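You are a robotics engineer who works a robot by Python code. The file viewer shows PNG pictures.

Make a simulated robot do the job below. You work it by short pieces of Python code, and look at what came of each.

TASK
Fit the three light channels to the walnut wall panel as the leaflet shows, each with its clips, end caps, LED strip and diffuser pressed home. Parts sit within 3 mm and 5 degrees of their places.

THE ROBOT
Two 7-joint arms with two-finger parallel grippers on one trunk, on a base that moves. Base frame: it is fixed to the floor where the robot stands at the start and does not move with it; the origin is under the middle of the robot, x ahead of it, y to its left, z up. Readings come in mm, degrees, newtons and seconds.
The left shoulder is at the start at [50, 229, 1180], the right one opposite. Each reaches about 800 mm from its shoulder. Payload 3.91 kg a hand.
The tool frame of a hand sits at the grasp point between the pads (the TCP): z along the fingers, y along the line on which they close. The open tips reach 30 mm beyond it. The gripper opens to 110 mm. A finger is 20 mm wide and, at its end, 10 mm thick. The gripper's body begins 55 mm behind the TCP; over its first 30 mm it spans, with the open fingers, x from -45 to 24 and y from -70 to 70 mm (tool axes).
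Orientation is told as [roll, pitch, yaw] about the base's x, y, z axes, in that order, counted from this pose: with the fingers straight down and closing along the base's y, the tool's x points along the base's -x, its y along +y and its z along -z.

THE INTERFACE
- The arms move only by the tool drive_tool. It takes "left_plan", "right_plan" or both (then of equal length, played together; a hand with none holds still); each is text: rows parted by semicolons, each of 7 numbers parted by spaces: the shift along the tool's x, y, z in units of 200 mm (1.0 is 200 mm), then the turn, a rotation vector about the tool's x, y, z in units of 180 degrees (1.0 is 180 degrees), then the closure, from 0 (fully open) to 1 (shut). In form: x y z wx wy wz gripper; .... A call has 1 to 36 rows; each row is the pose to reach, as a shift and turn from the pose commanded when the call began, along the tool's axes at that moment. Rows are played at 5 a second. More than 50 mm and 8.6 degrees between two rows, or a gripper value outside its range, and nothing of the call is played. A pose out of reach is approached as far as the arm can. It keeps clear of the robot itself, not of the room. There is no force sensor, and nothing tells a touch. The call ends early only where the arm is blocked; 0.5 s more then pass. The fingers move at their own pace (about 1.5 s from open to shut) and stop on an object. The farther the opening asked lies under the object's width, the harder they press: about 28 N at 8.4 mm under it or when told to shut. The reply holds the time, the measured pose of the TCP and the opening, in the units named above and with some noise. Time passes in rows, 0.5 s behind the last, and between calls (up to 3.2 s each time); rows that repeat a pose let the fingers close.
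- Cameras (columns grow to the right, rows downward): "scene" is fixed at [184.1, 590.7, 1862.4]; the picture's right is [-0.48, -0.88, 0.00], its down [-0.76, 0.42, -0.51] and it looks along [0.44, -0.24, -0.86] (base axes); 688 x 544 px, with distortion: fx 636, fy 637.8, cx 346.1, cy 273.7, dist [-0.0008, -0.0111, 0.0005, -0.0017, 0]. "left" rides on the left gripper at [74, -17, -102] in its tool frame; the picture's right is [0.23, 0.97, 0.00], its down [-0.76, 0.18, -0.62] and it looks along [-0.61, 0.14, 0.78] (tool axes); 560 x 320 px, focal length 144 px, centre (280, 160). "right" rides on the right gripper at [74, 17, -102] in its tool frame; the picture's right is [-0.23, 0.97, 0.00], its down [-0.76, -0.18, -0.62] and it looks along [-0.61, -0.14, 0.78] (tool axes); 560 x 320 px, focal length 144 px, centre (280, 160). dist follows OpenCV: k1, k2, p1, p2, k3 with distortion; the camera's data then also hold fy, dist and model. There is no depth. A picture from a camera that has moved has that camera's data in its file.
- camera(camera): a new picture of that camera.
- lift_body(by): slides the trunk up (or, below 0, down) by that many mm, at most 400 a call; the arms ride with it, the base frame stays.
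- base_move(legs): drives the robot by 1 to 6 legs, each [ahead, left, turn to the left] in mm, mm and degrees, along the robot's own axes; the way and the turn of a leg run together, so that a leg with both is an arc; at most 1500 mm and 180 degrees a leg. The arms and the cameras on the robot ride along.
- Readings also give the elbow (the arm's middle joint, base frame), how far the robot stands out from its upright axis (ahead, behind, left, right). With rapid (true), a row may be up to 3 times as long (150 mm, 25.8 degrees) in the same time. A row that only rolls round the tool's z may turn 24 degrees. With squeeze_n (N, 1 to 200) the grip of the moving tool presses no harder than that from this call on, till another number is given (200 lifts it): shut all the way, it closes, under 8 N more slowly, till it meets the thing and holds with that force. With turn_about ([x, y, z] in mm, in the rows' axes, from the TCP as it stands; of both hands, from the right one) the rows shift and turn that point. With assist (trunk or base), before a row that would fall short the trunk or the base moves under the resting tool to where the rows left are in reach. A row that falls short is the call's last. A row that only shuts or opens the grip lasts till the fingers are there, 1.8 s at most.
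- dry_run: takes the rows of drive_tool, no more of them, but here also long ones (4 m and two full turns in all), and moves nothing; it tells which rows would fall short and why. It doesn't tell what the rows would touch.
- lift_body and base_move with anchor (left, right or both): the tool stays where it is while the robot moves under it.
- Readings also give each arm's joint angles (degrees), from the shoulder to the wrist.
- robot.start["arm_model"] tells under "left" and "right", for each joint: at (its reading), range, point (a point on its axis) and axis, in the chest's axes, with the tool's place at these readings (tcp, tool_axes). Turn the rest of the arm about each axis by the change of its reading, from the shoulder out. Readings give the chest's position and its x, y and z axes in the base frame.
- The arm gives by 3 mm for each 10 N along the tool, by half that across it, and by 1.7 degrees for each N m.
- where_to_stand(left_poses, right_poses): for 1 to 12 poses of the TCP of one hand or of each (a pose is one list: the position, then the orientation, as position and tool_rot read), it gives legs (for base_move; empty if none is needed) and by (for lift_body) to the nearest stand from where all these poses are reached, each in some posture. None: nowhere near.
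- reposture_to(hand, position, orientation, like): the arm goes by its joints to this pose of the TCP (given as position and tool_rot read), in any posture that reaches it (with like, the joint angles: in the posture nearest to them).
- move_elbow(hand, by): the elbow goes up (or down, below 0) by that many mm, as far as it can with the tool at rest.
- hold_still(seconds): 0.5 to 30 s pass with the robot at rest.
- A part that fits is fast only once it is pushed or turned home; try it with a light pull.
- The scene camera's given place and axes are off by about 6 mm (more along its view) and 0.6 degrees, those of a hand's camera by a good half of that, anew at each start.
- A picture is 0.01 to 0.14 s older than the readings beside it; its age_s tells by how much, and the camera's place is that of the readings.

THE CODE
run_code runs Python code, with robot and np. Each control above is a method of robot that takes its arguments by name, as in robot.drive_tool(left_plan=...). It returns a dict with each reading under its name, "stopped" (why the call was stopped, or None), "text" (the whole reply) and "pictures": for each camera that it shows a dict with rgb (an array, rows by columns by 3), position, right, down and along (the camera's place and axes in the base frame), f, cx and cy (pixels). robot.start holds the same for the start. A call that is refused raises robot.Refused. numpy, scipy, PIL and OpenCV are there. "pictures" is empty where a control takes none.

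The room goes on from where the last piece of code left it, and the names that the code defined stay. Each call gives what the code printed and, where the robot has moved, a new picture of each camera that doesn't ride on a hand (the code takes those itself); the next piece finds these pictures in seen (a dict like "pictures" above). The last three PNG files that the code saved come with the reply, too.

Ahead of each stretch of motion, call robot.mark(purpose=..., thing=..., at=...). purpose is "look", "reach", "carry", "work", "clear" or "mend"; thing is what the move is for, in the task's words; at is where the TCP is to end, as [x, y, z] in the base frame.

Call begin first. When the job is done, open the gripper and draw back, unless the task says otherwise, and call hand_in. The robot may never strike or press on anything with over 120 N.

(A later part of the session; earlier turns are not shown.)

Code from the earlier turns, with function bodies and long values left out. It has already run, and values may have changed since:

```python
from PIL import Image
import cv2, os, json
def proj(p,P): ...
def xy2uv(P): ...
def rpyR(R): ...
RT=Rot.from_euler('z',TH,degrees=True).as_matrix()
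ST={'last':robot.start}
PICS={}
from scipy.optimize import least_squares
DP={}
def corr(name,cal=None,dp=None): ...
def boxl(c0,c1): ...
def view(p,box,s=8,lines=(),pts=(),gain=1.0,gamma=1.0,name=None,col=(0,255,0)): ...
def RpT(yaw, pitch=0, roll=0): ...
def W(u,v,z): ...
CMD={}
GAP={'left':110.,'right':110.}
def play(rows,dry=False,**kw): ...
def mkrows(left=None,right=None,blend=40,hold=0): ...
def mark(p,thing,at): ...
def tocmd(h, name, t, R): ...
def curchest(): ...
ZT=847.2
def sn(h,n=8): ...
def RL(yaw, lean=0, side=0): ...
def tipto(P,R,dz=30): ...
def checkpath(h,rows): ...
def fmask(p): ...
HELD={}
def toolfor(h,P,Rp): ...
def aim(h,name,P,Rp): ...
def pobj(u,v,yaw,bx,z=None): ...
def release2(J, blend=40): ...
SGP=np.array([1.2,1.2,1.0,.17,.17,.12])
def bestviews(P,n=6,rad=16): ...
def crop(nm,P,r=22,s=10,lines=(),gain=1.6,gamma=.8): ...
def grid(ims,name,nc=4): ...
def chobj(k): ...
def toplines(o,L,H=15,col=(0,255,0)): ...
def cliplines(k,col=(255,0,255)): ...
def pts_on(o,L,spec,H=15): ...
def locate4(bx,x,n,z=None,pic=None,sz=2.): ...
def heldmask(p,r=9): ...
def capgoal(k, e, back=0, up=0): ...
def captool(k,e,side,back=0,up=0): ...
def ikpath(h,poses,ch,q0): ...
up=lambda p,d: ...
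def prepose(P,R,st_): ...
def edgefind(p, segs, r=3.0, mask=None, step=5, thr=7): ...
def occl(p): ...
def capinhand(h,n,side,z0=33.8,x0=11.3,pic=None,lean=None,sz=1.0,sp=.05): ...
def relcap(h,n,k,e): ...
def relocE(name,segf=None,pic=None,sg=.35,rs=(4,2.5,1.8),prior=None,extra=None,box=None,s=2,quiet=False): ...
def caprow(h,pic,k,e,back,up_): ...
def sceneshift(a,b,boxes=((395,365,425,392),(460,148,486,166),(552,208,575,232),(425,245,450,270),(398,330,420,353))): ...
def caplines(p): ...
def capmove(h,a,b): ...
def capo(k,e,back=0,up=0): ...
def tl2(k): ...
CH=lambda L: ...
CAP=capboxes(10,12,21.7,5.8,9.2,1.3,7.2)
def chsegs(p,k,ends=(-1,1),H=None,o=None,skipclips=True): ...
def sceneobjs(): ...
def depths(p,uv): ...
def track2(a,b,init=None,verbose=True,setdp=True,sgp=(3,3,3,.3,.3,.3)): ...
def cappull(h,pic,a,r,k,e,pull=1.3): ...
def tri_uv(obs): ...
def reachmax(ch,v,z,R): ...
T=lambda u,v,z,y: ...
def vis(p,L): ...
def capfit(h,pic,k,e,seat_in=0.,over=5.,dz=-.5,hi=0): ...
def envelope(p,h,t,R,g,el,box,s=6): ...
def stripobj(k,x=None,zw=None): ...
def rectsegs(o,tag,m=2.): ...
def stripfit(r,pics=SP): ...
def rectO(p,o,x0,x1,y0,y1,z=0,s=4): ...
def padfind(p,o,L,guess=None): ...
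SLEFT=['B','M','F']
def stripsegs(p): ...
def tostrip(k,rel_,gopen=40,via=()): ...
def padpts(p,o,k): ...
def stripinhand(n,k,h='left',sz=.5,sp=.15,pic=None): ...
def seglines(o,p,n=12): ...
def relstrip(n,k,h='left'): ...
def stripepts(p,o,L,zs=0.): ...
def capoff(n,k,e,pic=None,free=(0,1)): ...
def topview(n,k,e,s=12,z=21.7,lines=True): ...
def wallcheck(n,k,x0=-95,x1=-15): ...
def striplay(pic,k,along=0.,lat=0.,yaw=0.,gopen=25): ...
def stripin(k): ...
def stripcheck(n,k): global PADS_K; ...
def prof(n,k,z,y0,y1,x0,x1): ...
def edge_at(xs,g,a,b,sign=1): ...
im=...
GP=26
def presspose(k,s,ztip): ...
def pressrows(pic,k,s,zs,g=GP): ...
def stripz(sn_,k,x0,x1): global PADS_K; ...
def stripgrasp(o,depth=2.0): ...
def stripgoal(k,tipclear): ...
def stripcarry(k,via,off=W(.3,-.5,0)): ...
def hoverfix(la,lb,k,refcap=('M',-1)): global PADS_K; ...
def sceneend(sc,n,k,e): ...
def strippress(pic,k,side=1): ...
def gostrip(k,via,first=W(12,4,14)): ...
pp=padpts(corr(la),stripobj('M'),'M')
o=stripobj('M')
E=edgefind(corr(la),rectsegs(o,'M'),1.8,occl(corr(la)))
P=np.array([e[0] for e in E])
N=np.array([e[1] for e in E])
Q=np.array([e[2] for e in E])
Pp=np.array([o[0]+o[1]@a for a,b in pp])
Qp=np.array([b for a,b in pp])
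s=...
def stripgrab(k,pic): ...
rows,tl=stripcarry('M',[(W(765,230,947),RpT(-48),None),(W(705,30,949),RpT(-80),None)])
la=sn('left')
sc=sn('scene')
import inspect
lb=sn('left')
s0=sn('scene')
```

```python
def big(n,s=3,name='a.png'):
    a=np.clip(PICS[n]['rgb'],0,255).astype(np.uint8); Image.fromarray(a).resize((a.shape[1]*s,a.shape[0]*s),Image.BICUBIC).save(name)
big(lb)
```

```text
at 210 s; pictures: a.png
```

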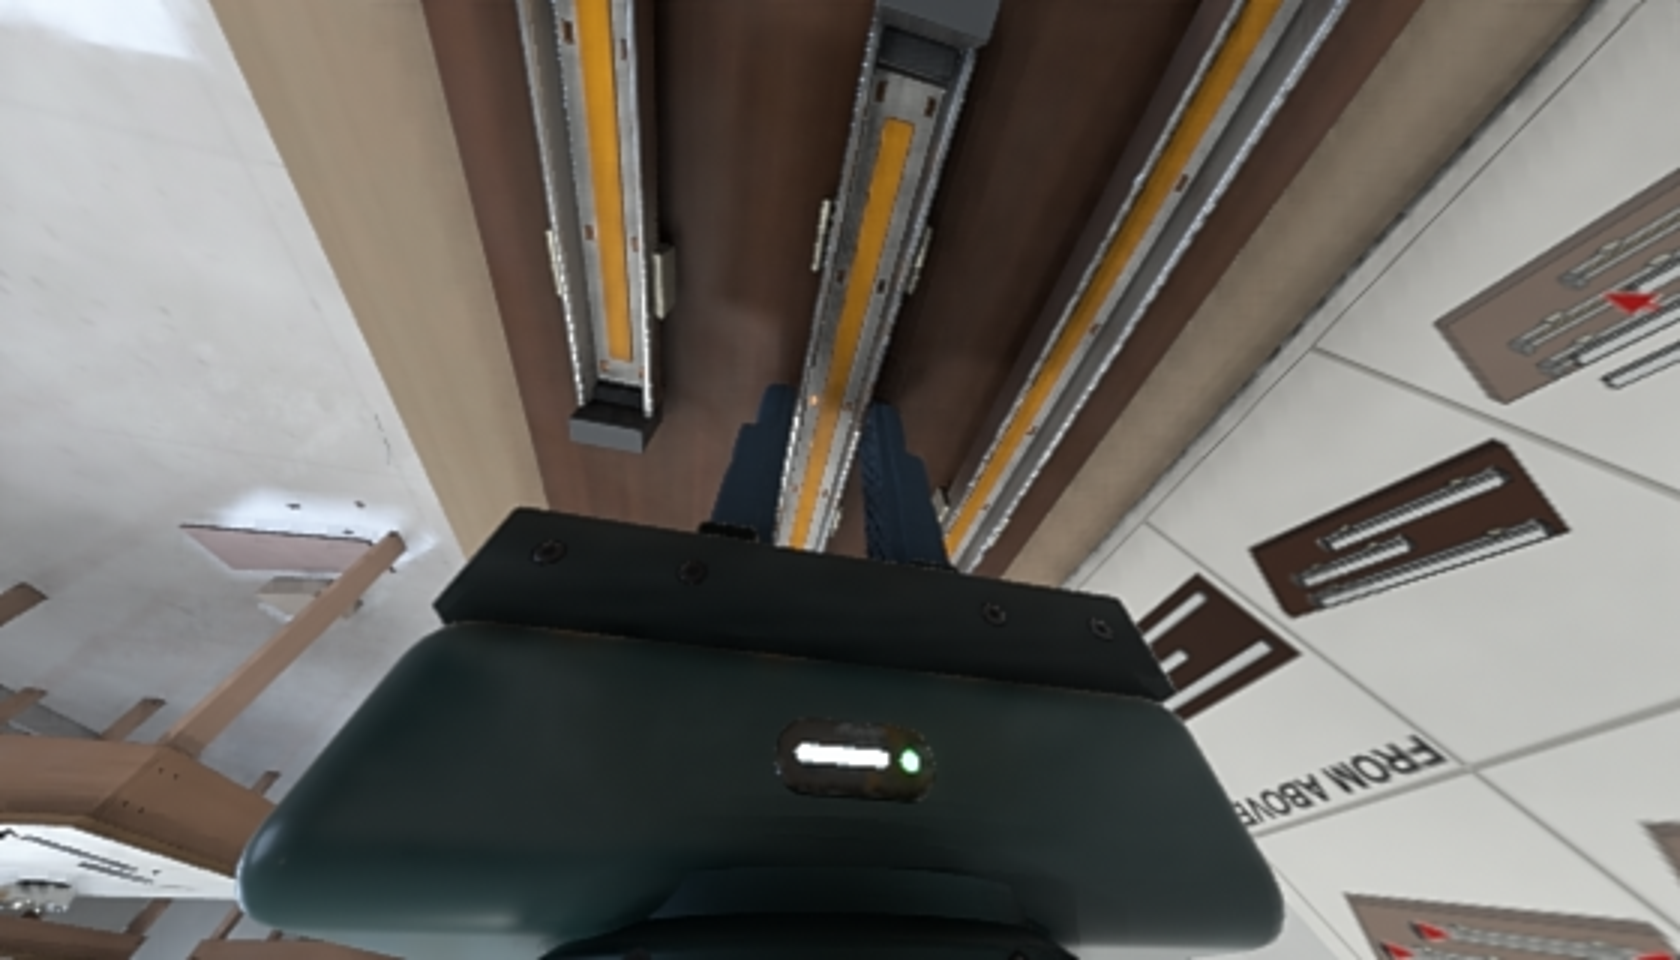

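```python
lc,ld,s1,s2=strippress(lb,'M')
for s in (s0,s1,s2): print(s,stripz(s,'M',-85,-55),stripz(s,'M',-60,-40))
big(ld)
```

```text
left at [ 680.  -132.5  915. ] [ -0.   -0.5 -89.4] meas-cmd [ 1.   1.4 11.5] [-0.4  0.3  0.2] gap 26.0 q [80.1, 56.1, -90.2, 96.2, 83.5, -81.8, 22.1] t 211.3
{"left joints allow a turn about the tool's z of": [190.0, -150.0]}
bias left [ 0.5   0.17 11.37] [-0.38  0.26  0.19]
 track L225 -> L227 n 128 med 0.11 moved [17.74  1.67 -7.96] cmd [ 17.85   1.13 -19.66] rot [-0.4   0.19  0.01]
tip z 882.71 force ~39
L227 stripe n 15 x -81..-17 y0 -0.22 slope 0.22 width 8.28 pads [ 0.66  0.61 17.23  0.55  0.71]
left at [ 678.6 -132.8  938. ] [  0.3  -0.1 -89.5] meas-cmd [-0.5  1.1  0.5] [-0.  -0.   0.1] gap 26.2 q [82.1, 56.7, -88.8, 97.8, 84.6, -85.3, 22.9] t 212.3
{"left joints allow a turn about the tool's z of": [190.0, -150.0]}
bias left [-0.39  0.57 -0.22] [ 0.01 -0.09  0.14]
 track L225 -> L229 n 133 med 0.23 moved [16.91  2.14 14.13] cmd [17.85  1.13 14.34] rot [ 0.05 -0.07  0.07]
L229 stripe n 18 x -81..-5 y0 -0.08 slope 0.58 width 8.00 pads [0.51 0.77 0.84]
S226 0.08 0.23
S228 -0.56 -0.49
S230 -0.54 -0.49
at 212 s; pictures: scene, a.png
```

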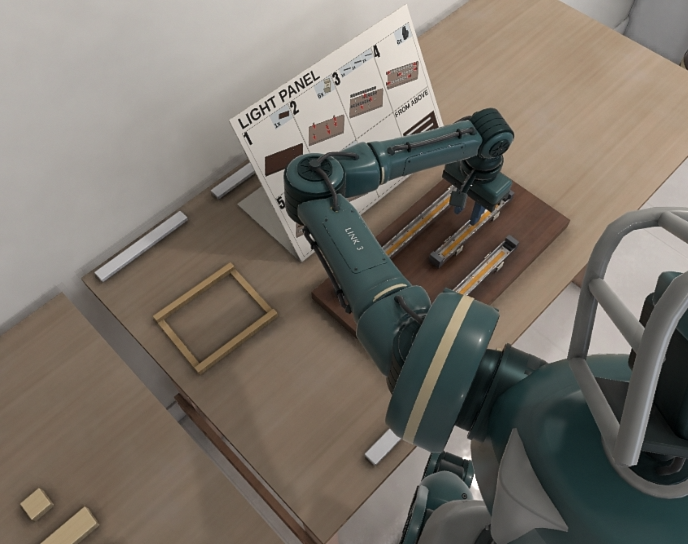

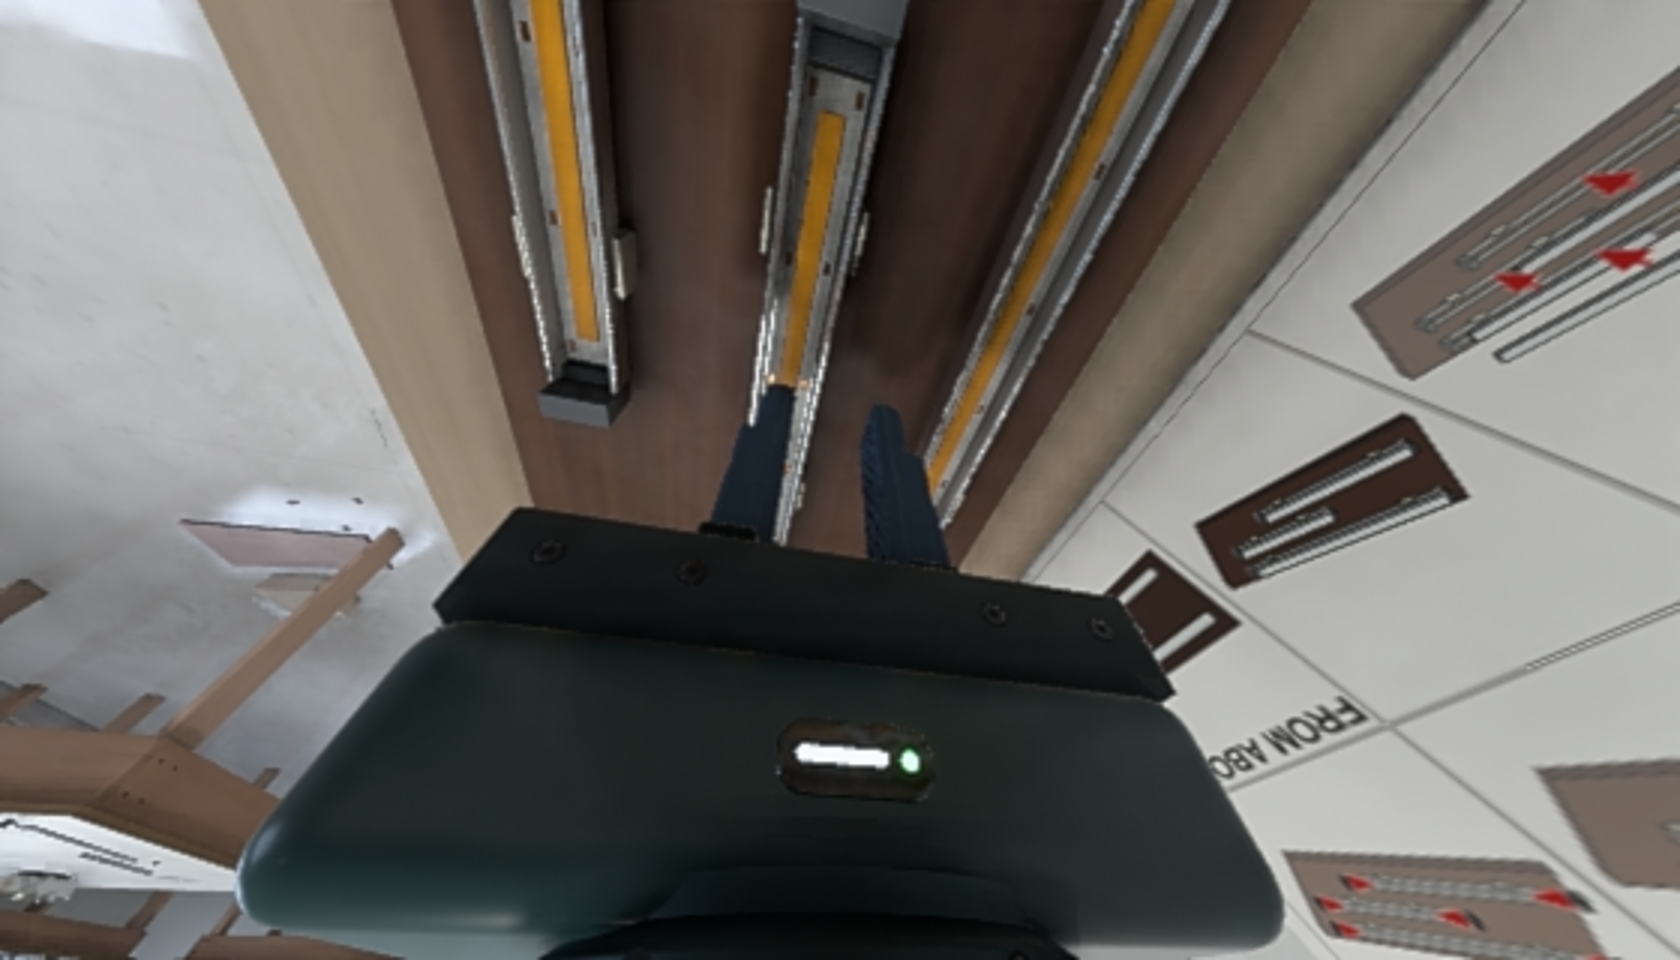

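```python
import types
G=globals()
fs=[k for k,v in G.items() if isinstance(v,types.FunctionType)]
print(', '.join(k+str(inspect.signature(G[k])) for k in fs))
print([k for k,v in G.items() if k.isupper() and len(k)>1])
```

```text
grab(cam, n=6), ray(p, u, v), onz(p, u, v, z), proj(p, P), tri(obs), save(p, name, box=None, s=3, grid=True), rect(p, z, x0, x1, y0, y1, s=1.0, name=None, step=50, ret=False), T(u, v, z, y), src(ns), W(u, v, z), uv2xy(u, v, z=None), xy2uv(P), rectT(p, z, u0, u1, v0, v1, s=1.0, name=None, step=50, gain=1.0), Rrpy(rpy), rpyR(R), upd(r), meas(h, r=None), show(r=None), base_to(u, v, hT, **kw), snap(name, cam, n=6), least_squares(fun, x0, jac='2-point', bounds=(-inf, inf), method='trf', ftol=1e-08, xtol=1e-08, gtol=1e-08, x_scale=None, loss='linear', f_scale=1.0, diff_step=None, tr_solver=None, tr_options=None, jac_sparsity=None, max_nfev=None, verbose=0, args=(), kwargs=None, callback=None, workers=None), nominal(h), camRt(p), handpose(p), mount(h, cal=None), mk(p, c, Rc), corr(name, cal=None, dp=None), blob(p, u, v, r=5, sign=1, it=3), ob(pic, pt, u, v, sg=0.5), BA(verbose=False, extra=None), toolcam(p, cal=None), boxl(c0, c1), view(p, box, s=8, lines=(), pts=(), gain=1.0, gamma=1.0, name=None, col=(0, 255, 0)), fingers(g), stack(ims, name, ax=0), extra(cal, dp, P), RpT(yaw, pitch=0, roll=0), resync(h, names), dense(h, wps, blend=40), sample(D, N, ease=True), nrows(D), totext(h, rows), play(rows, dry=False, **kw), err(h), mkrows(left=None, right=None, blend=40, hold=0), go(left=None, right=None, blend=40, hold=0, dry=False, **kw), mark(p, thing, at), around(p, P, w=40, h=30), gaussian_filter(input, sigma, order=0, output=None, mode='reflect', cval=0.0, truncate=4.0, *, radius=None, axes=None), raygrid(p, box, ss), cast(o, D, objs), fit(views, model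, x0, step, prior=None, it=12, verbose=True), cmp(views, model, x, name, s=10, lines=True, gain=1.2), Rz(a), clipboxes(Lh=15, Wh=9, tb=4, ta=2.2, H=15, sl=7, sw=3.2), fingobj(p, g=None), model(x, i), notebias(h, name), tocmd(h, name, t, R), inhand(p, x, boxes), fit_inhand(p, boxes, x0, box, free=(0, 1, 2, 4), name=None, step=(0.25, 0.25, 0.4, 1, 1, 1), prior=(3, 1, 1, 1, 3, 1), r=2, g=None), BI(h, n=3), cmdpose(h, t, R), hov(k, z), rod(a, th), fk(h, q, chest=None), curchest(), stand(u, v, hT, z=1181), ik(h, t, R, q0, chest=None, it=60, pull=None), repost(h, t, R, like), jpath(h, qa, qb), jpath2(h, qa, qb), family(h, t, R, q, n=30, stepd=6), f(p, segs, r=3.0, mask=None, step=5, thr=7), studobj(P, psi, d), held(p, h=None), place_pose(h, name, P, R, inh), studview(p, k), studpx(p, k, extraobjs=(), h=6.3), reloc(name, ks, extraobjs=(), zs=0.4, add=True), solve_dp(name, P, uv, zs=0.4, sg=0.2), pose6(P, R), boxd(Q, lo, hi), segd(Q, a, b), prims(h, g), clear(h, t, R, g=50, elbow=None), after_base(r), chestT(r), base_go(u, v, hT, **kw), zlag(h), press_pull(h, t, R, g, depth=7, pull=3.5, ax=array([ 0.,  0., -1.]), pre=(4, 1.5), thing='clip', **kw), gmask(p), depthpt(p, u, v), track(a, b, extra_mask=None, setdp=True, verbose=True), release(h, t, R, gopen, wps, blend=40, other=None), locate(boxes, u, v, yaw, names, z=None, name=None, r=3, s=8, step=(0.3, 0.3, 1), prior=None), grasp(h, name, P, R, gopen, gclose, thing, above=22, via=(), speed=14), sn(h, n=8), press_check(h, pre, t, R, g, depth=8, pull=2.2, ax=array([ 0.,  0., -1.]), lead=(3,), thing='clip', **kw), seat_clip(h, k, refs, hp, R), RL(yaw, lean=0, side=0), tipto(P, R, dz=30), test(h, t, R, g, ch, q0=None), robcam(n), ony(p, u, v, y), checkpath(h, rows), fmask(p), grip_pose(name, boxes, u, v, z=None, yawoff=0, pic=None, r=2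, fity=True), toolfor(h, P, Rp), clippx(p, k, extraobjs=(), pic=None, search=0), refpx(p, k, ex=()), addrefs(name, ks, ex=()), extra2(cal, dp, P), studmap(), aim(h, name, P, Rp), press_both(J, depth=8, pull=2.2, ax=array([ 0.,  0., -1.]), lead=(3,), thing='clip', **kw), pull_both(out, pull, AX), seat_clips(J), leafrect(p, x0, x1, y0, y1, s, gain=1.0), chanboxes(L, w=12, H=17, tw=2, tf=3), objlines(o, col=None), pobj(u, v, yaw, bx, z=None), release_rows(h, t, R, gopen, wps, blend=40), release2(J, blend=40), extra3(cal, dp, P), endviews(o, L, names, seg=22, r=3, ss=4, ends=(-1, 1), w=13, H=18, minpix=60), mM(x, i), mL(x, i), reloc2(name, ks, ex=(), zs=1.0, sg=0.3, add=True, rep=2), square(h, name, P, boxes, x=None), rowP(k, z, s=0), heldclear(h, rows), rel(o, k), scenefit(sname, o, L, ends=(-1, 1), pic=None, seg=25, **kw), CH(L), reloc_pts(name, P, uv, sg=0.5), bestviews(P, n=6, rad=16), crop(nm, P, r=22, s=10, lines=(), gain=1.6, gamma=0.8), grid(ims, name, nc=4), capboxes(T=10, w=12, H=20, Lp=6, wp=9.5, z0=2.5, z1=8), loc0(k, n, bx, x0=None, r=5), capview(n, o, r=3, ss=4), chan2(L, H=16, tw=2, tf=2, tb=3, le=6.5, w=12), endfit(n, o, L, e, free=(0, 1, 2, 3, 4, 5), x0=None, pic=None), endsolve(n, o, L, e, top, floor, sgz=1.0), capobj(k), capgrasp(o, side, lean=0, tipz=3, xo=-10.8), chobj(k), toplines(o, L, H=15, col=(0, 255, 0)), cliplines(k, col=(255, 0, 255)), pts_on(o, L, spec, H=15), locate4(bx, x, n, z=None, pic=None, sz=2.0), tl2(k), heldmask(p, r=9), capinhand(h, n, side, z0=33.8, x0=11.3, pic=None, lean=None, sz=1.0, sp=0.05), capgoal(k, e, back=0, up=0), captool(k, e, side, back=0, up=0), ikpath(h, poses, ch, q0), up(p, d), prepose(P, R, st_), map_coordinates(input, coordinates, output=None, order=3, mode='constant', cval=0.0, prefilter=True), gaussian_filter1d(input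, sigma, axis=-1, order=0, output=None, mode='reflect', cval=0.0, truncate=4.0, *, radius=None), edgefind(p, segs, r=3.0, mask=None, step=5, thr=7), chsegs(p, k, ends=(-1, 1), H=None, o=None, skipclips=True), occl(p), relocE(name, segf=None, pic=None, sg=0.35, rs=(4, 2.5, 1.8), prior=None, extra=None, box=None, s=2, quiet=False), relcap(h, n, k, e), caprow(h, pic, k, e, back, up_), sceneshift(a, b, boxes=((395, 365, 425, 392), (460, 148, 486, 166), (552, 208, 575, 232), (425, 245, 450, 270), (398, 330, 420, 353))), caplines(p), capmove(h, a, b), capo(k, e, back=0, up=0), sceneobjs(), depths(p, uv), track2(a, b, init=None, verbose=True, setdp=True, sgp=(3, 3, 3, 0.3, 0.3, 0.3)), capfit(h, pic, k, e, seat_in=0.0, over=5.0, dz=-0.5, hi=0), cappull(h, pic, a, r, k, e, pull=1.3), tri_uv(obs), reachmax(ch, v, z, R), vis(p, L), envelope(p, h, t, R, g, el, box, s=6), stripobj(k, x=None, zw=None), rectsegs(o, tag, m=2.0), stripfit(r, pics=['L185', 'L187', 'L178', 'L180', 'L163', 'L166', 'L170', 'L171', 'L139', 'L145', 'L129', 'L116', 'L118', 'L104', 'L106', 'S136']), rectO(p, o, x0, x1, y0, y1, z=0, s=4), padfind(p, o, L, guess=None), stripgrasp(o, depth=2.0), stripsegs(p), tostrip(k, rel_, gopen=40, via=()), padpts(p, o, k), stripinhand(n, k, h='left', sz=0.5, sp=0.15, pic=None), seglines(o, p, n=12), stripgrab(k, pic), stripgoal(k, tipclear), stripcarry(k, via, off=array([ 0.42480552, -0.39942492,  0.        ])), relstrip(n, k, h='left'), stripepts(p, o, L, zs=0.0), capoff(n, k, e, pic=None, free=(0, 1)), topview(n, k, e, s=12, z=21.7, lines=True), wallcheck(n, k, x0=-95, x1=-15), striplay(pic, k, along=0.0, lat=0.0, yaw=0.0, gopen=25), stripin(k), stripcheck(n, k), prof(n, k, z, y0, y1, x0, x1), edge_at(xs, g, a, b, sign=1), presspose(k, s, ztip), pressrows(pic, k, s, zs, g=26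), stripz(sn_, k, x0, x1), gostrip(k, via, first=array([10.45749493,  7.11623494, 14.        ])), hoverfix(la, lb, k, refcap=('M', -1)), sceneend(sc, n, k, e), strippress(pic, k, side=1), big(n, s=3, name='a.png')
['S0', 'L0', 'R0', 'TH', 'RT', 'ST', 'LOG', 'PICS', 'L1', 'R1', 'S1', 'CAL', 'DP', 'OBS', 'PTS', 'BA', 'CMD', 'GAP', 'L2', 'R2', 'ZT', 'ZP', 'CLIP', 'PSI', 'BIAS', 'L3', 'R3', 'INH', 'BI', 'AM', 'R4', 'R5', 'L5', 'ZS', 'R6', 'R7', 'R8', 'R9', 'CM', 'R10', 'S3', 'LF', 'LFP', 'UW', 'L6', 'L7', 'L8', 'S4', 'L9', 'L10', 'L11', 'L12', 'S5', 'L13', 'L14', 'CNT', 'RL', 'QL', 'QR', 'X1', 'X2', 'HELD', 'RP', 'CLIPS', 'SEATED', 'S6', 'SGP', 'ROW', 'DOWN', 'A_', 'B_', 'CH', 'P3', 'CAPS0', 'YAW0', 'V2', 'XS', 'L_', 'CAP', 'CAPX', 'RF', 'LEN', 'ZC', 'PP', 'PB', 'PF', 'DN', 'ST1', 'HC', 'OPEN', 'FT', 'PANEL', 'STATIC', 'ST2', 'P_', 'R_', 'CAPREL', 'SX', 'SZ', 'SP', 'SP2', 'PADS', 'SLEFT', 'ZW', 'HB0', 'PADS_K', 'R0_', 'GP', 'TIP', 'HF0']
at 212 s; pictures: none, as the robot has not moved
```

```python
ch=curchest(); print(xy2uv(ch[0]))
for v in (200,250,300,325,345,380):
    print(v,[reachmax(ch,v,z,RL(-90,0,sd)) for z,sd in((885,0),(930,0),(885,-4))])
for P in (W(501,29,855),W(500,307,855),W(1085,225,855),W(1085,422,855),W(1085,151,855)):
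    print(np.round(xy2uv(P)),bestviews(P,5))
```

```text
[ 244.92267314  218.7782763  1178.8       ]
200 [(np.float64(1078.0), [65, 70, -83, 12, 105, -79, -80]), (np.float64(1084.0), [75, 72, -84, 12, 97, -84, -80]), (np.float64(1090.0), [64, 72, -83, 15, 104, -74, -78])]
250 [(np.float64(1080.0), [61, 74, -87, 10, 114, -78, -86]), (np.float64(1086.0), [72, 76, -86, 11, 103, -83, -85]), (np.float64(1092.0), [61, 76, -87, 15, 113, -73, -83])]
300 [(np.float64(1076.0), [56, 81, -94, 16, 126, -75, -89]), (np.float64(1084.0), [68, 79, -91, 9, 111, -83, -91]), (np.float64(1090.0), [56, 80, -94, 13, 126, -72, -90])]
325 [(np.float64(1074.0), [51, 82, -94, 14, 131, -76, -92]), (np.float64(1080.0), [67, 84, -95, 14, 117, -81, -91]), (np.float64(1088.0), [50, 80, -92, 10, 131, -73, -94])]
345 [(np.float64(1072.0), [42, 81, -85, 9, 131, -77, -96]), (np.float64(1078.0), [64, 84, -100, 10, 124, -82, -95]), (np.float64(1084.0), [40, 83, -83, 14, 131, -71, -94])]
380 [(np.float64(1064.0), [13, 85, -57, 14, 132, -75, -98]), (np.float64(1070.0), [63, 89, -108, 14, 133, -79, -97]), (np.float64(1078.0), [20, 83, -61, 10, 131, -73, -99])]
[501.  29. 855.] [(119, 'L182', [103, 29], [143, 25, 162]), (119, 'L183', [103, 29], [143, 25, 162]), (123, 'L203', [107, 37], [143, 30, 163]), (124, 'L198', [108, 39], [143, 32, 162]), (124, 'L201', [108, 37], [143, 28, 164])]
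[500. 307. 855.] [(116, 'L13', [28, 81], [138, 148, 133]), (128, 'L3', [202, 100], [-47, 63, 134]), (153, 'L129', [172, 140], [116, 76, 132]), (153, 'L2', [221, 84], [-46, 52, 170]), (193, 'L5', [287, 58], [-17, -4, 236])]
[1085.  225.  855.] [(85, 'L118', [409, 12], [-65, 37, 123]), (97, 'L187', [277, 36], [3, -1, 128]), (117, 'L185', [275, 37], [6, -1, 153]), (133, 'L116', [390, 49], [-77, 63, 168]), (145, 'L106', [470, 140], [-200, 67, 117])]
[1085.  422.  855.] [(125, 'L180', [358, 94], [-66, 38, 132]), (149, 'L178', [344, 92], [-65, 41, 160]), (283, 'L152', [71, 213], [-335, -349, 161]), (285, 'L149', [73, 208], [-339, -341, 163]), (287, 'L161', [73, 213], [-336, -350, 160])]
[1085.  151.  855.] [(129, 'L187', [340, 108], [3, 73, 128]), (130, 'L118', [407, 113], [-65, 111, 123]), (148, 'L185', [332, 98], [6, 73, 153]), (179, 'L116', [389, 116], [-77, 137, 168]), (201, 'L106', [410, 180], [-200, 141, 117])]
at 212 s; pictures: none, as the robot has not moved
```

```python
def DIF(L,w=12,hl=4,H=12,wl=10,tl=1.5): return [((-L/2,-w,hl),(L/2,w,H),0),((-L/2,wl-tl,0),(L/2,wl,hl),1),((-L/2,-wl,0),(L/2,-wl+tl,hl),1)]
print(CH(200)); print(CAP)
ims=[crop(n,P,r=24,s=10,gain=1.1,gamma=1) for n,P in(('L187',W(1085,151,853)),('L118',W(1085,151,853)),('L185',W(1085,151,853)),('L3',W(500,307,853)),('L13',W(500,307,853)),('L129',W(500,307,853)),('L2',W(500,307,853)),('L180',W(1085,422,853)))]
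ims=[cv2.resize(i,(480,480)) for i in ims]
grid(ims,'a.png',4)
big('L187',3,'b.png')
```

```text
[((-100.0, -12, 0), (100.0, -10.2, 14), 1), ((-100.0, 10.2, 0), (100.0, 12, 14), 2), ((-100.0, -10.2, 0), (100.0, 10.2, 1.3), 3)]
[((-10, -12, 0), (0, 12, 21.7), 1), ((0, -9.2, 1.3), (5.8, 9.2, 7.2), 2)]
at 212 s; pictures: a.png, b.png
```

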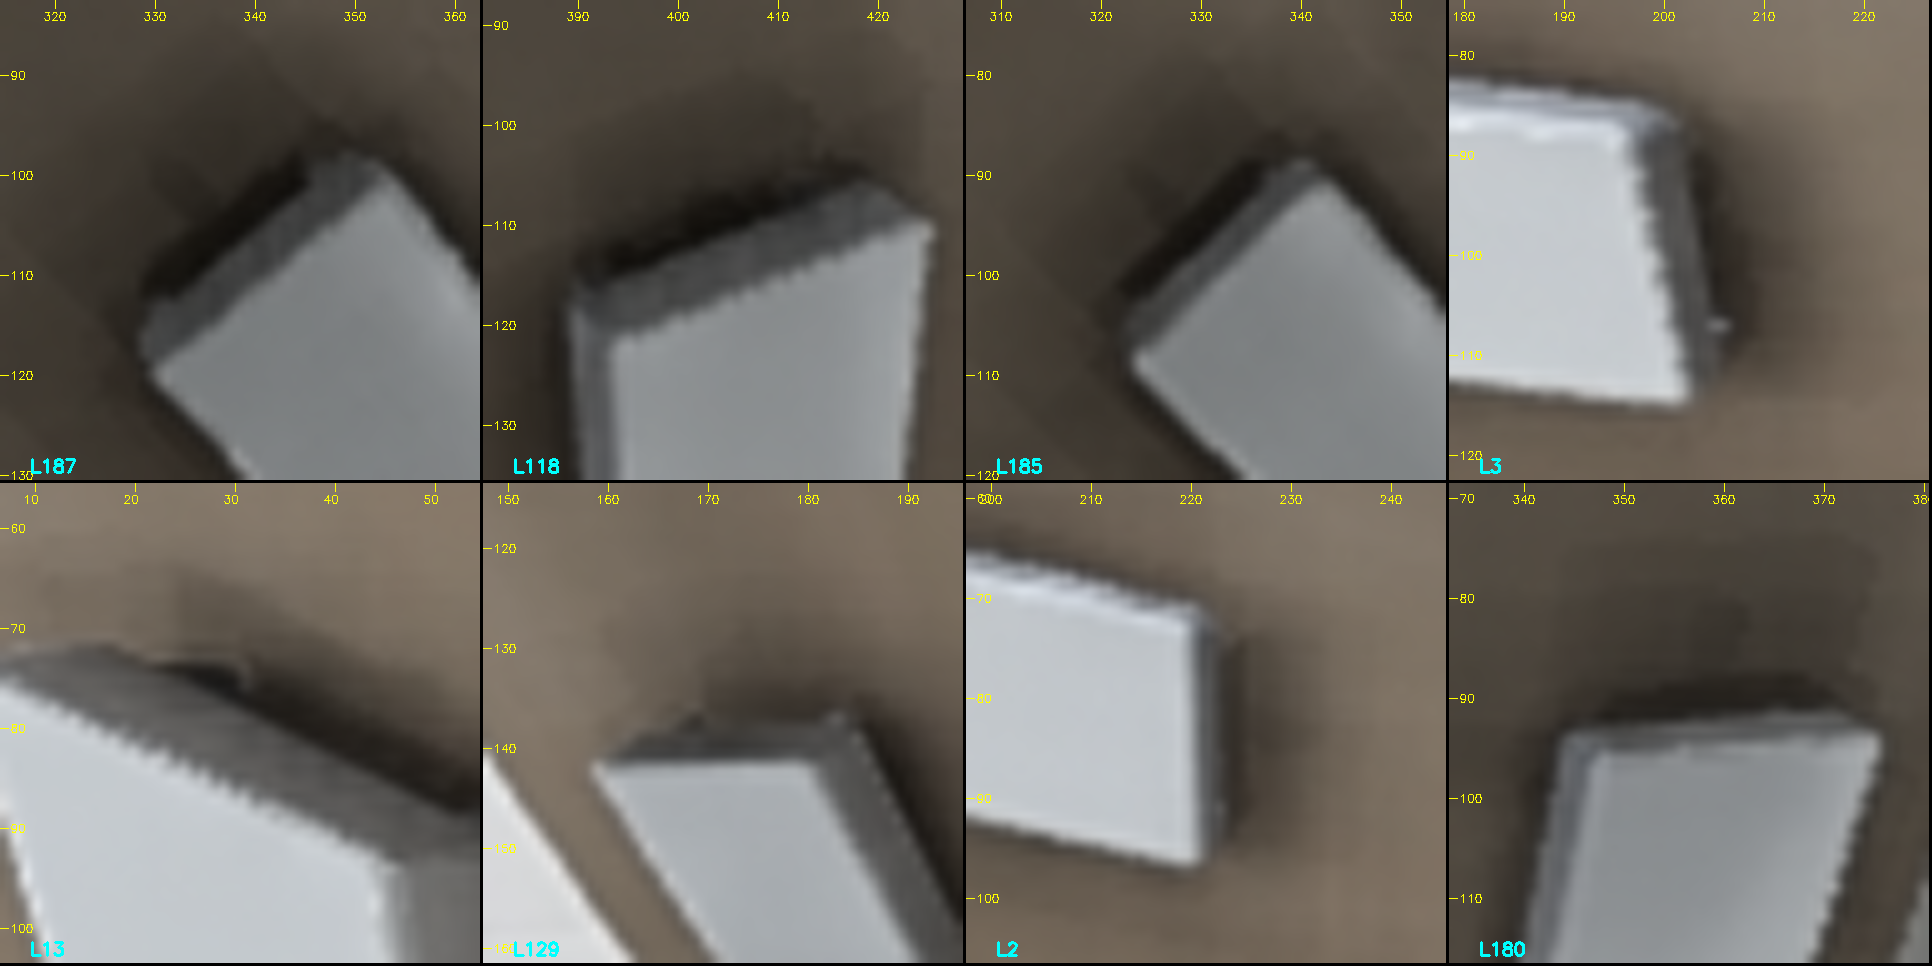

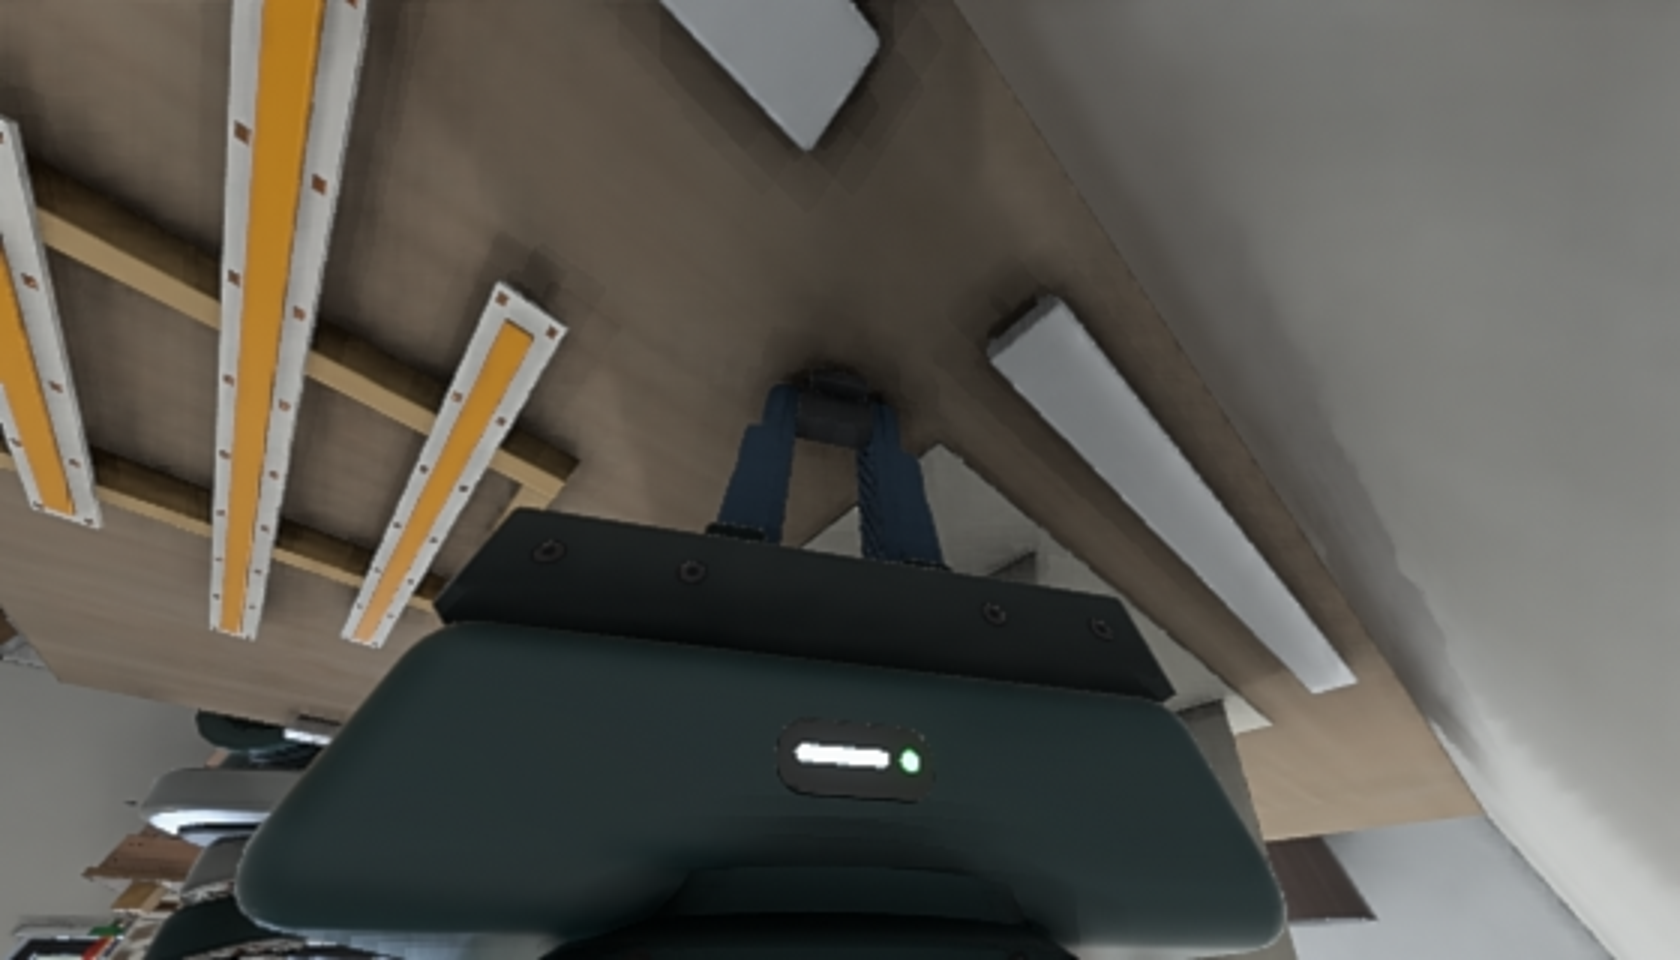

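```python
DL={'M':198.,'F':278.,'B':358.}
DX={'M':[1085,323.5,-89.3],'F':[500.7,168.3,-89.8],'B':[1084.3,-28,-90]}
def dobj(k,x=None): x=DX[k] if x is None else x; return pobj(x[0],x[1],x[2],DIF(DL[k]))
def endlines(o,e,ln=25):
    L=[]
    for lo,hi,_ in o[2]:
        lo=list(lo);hi=list(hi)
        if e<0: hi[0]=lo[0]+ln
        else: lo[0]=hi[0]-ln
        L+=[(o[0]+o[1]@a,o[0]+o[1]@b) for a,b in boxl(lo,hi)]
    return L
def endcrop(n,o,e,r=24,s=10,gain=1.1,gamma=.8):
    P=o[0]+o[1]@[e*o[2][0][1][0],0,8]; return cv2.resize(crop(n,P,r,s,endlines(o,e),gain,gamma),(480,480))
ims=[endcrop(n,dobj(k),e) for n,k,e in(('L187','B',-1),('L118','B',-1),('L187','B',1),('L3','F',-1),('L13','F',-1),('L129','F',-1),('L187','M',1),('L180','M',-1))]
grid(ims,'a.png',4)
```

```text
at 212 s; pictures: a.png
```

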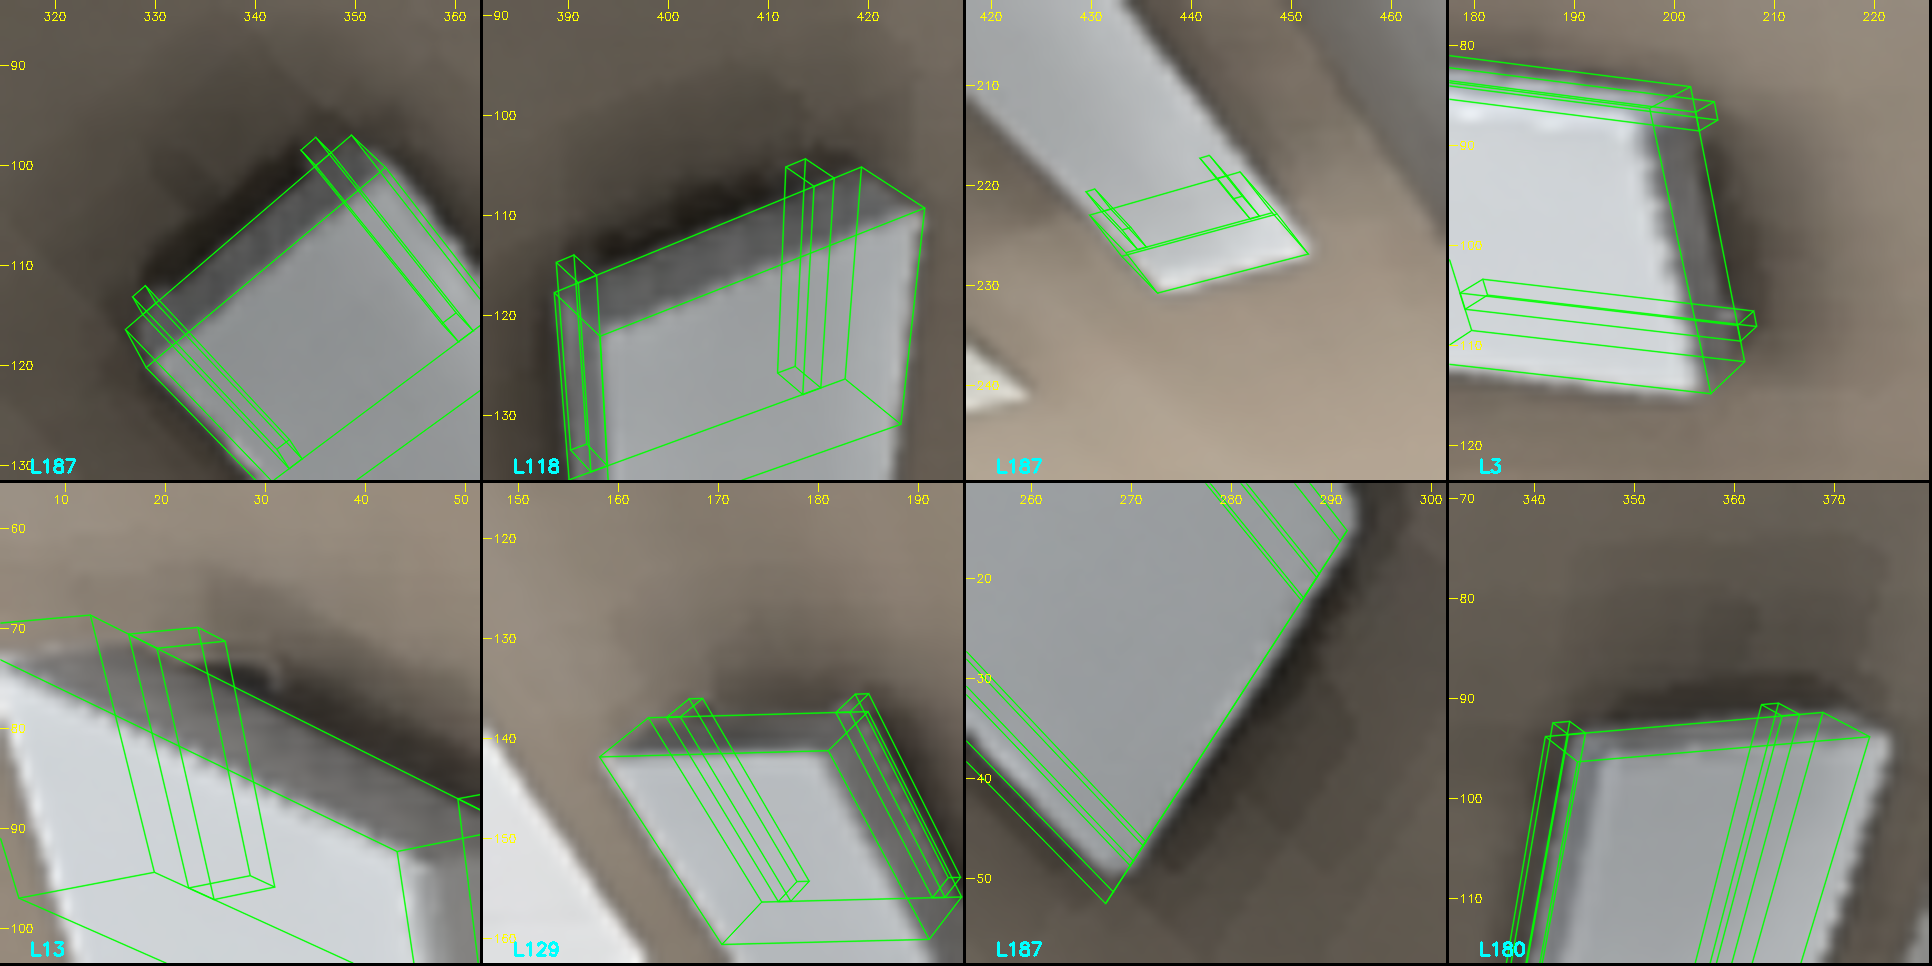

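```python
DX['M']=[1086.3,323.3,-89.5]
Rg=RpT(-89.5); t0_=CMD['left'][0]
rows=mkrows(left=[(t0_+W(8,12,40),None,None,35),(W(770,170,985),Rg,50),(W(960,335,955),Rg,76),(W(1062,343,912),Rg,76,36)],blend=60)
checkpath('left',rows['left']); print(len(rows['left'])); r=play(rows,dry=True)
rr={'left':rows['left']+[(W(1065,343,884),Rg,76)]}; r=play(rr,dry=True)
```

```text
left path clearance {'leaf': 73, 'wall': 16, 'low': 35} ik err 0.0 q end [  89.   94. -118.   32.  115.  -75.  -84.]
18
every row is in reach
every row is in reach
at 212 s; pictures: scene
```

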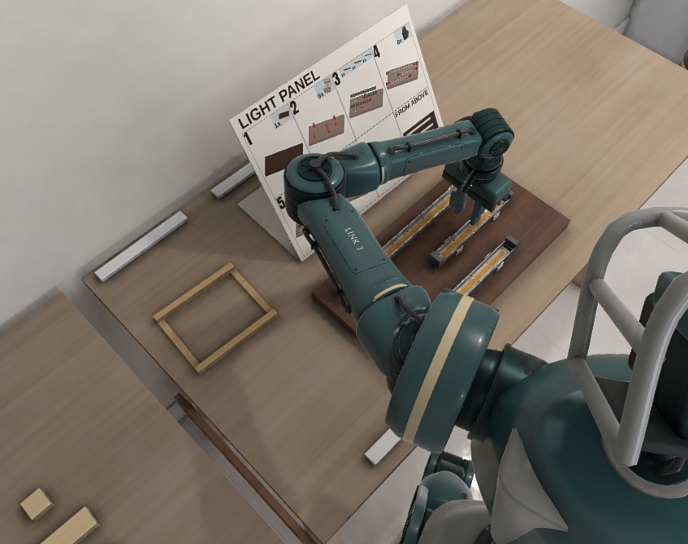

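```python
rows=mkrows(left=[(t0_+W(8,12,40),None,None,35),(W(770,170,985),Rg,50),(W(960,335,955),Rg,76),(W(1057,343,912),Rg,76,36)],blend=60)
mark('reach','short diffuser',W(1057,343,912)); play(rows)
ma=sn('left'); sa=sn('scene')
p=corr(ma); view(p,(0,0,560,320),3,seglines(dobj('M'),p),name='a.png');
```

```text
left at [1057.5  346.5  912.4] [  0.   -0.3 -89.8] meas-cmd [0.5 3.5 0.4] [-0.3 -0.  -0.3] gap 76.0 q [92.4, 96.7, -116.1, 35.1, 109.9, -76.3, -82.6] t 216.5
{"left joints allow a turn about the tool's z of": [90.0, -250.0]}
bias left [ 1.07  2.68 -0.15] [-0.23 -0.03 -0.2 ]
at 217 s; pictures: scene, a.png
```

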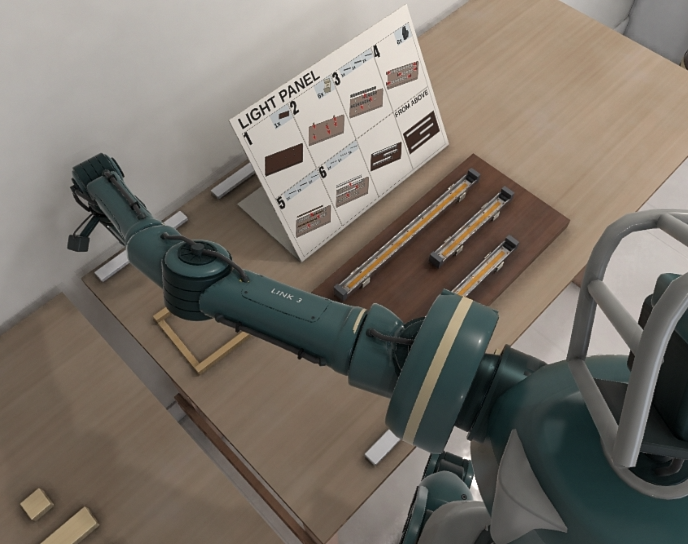

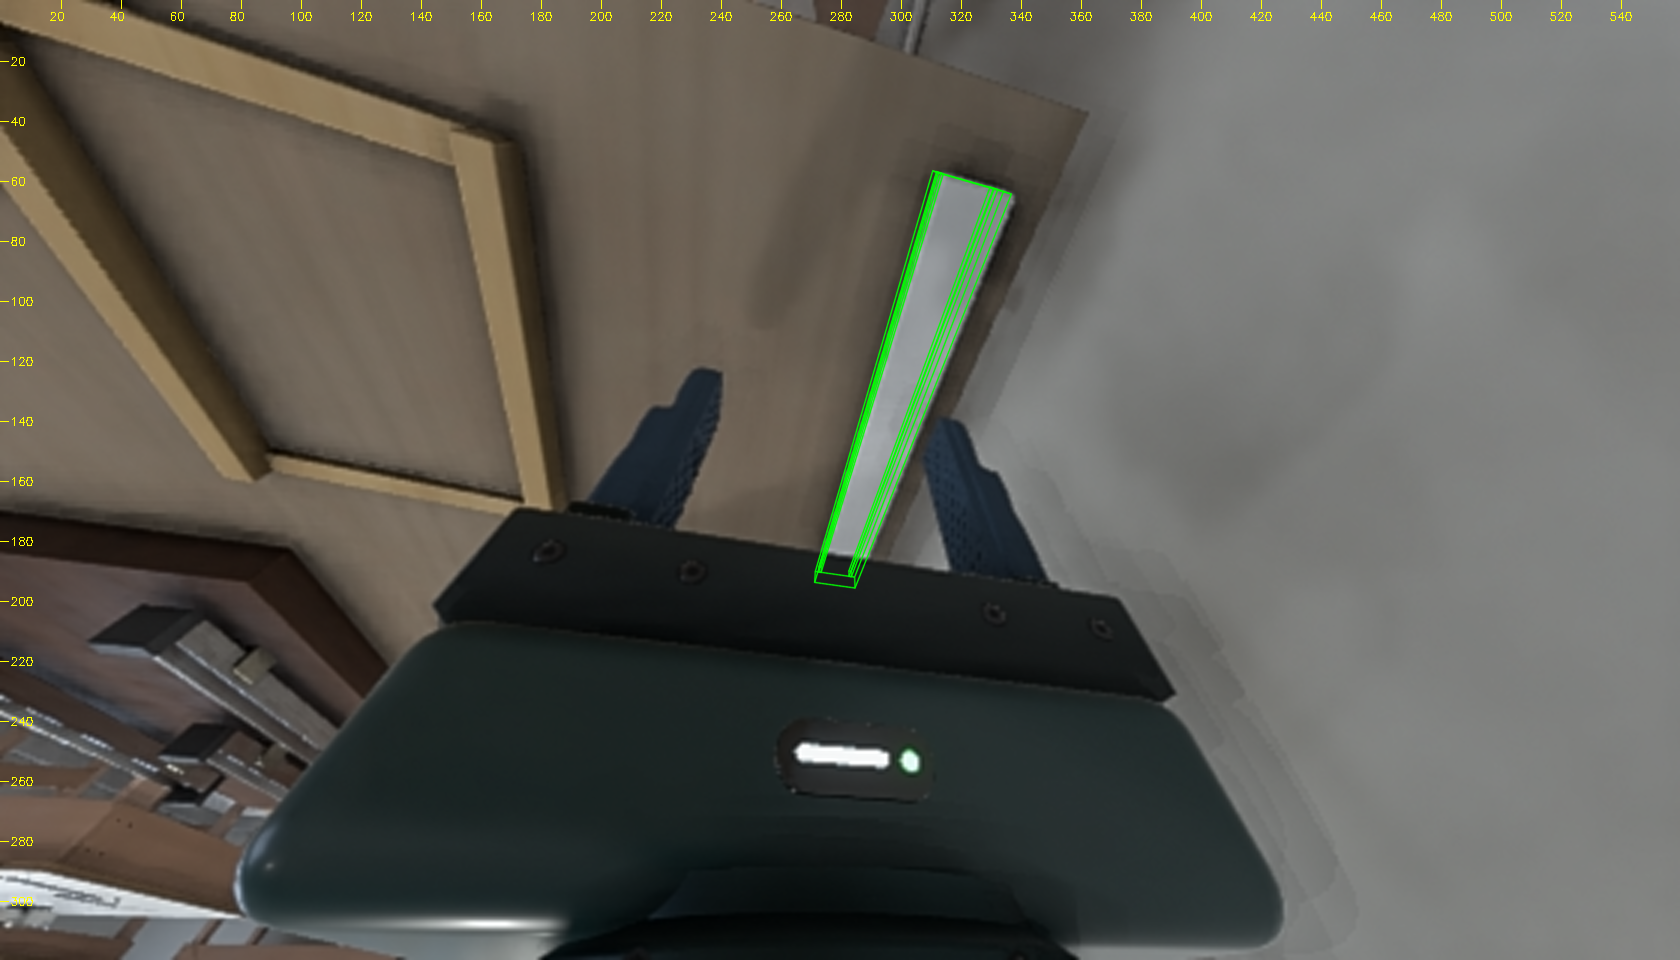

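```python
ma=sn('left'); p=corr(ma); print(np.round(xy2uv(p['tool'][0]),2),np.round(rpyR(RT.T@p['tool'][1]),2))
def diffit(n,k,x=None,pic=None,z=None,fz=1.0):
    x=np.r_[DX[k] if x is None else x,0.]; x0=x.copy(); p=corr(n); mo=lambda x:pobj(x[0],x[1],x[2],DIF(DL[k]),ZT+x[3])
    for r_ in(4,2.5,1.6):
        o=mo(x); E=edgefind(p,rectsegs(o,k),r_,cv2.dilate(fmask(p),np.ones((5,5),np.uint8)),step=4,thr=6); Pl=np.array([o[1].T@(e[0]-o[0]) for e in E]); N=np.array([e[1] for e in E]); Q=np.array([e[2] for e in E]); tags=[e[3] for e in E]
        f=lambda x:np.r_[(((proj(p,mo(x)[0]+Pl@mo(x)[1].T)-Q)*N).sum(1)-.25)/.3,(x-x0)/[8,8,4,fz]]
        s=least_squares(f,x,loss='soft_l1'); x=s.x
    e=s.fun[:-4]*.3; print(n,k,x.round(2),{t_:(tags.count(t_),round(float(np.median(e[[a==t_ for a in tags]])),2)) for t_ in sorted(set(tags))})
    if pic:
        b=(max(0,Q[:,0].min()-25),max(0,Q[:,1].min()-15),Q[:,0].max()+25,Q[:,1].max()+15); b=np.array(b).astype(int); sc=int(min(8,1000/(b[3]-b[1])))
        im=view(p,b,sc,[])
        for q in Q: cv2.circle(im,tuple(int(round(k_*16)) for k_ in (q-b[:2]+.5)*sc-.5),20,(255,0,0),-1,cv2.LINE_AA,4)
        Image.fromarray(im).save(pic)
    return x
x=diffit(ma,'M',pic='a.png',fz=.3)
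for n in('L187','L185','L180','L178'): diffit(n,'M',fz=.3)
print(diffit(sa,'M',fz=.1))
```

```text
bias left [ 1.07  2.68 -0.15] [-0.23 -0.03 -0.2 ]
[1058.07  345.68  911.85] [  0.03  -0.23 -89.7 ]
L233 M [1086.95  323.55  -89.71    0.21] {'Me-1': (4, -0.0), 'Mw-1': (39, 0.04), 'Mw1': (33, 0.02)}
L187 M [1086.97  323.32  -89.69   -0.04] {'Me1': (4, -0.02), 'Mw-1': (8, -0.03), 'Mw1': (1, -0.1)}
L185 M [1086.48  323.44  -89.62   -0.04] {'Me1': (4, 0.0), 'Mw-1': (9, -0.03), 'Mw1': (2, -0.08)}
L180 M [1087.92  322.71  -89.74   -2.98] {'Me-1': (4, -0.02), 'Mw-1': (27, -0.08), 'Mw1': (30, -0.11)}
L178 M [1085.66  323.36  -89.98   -0.28] {'Me-1': (4, 0.02), 'Mw-1': (20, -0.44), 'Mw1': (35, -0.06)}
Traceback (most recent call last):
  File "code196", line 17, in <module>
    print(diffit(sa,'M',fz=.1))
          ~~~~~~^^^^^^^^^^^^^^
  File "code196", line 5, in diffit
    o=mo(x); E=edgefind(p,rectsegs(o,k),r_,cv2.dilate(fmask(p),np.ones((5,5),np.uint8)),step=4,thr=6); Pl=np.array([o[1].T@(e[0]-o[0]) for e in E]); N=np.array([e[1] for e in E]); Q=np.array([e[2] for e in E]); tags=[e[3] for e in E]
                                                      ~~~~~^^^
  File "code63", line 4, in fmask
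    poly={'left':[(170,168),(373,197),(392,231),(428,300),(428,320),(78,320),(80,290),(135,190),(148,168)],'right':[(152,205),(406,170),(437,178),(458,217),(560,310),(560,320),(70,320),(113,257)]}[h]
         ~~~~~~~~~~~~~~~~~~~~~~~~~~~~~~~~~~~~~~~~~~~~~~~~~~~~~~~~~~~~~~~~~~~~~~~~~~~~~~~~~~~~~~~~~~~~~~~~~~~~~~~~~~~~~~~~~~~~~~~~~~~~~~~~~~~~~~~~~~~~~~~~~~~~~~~~~~~~~~~~~~~~~~~~~~~~~~~~~~~~~~~~~~~^^^
KeyError: 'scene'
at 217 s; pictures: a.png
```

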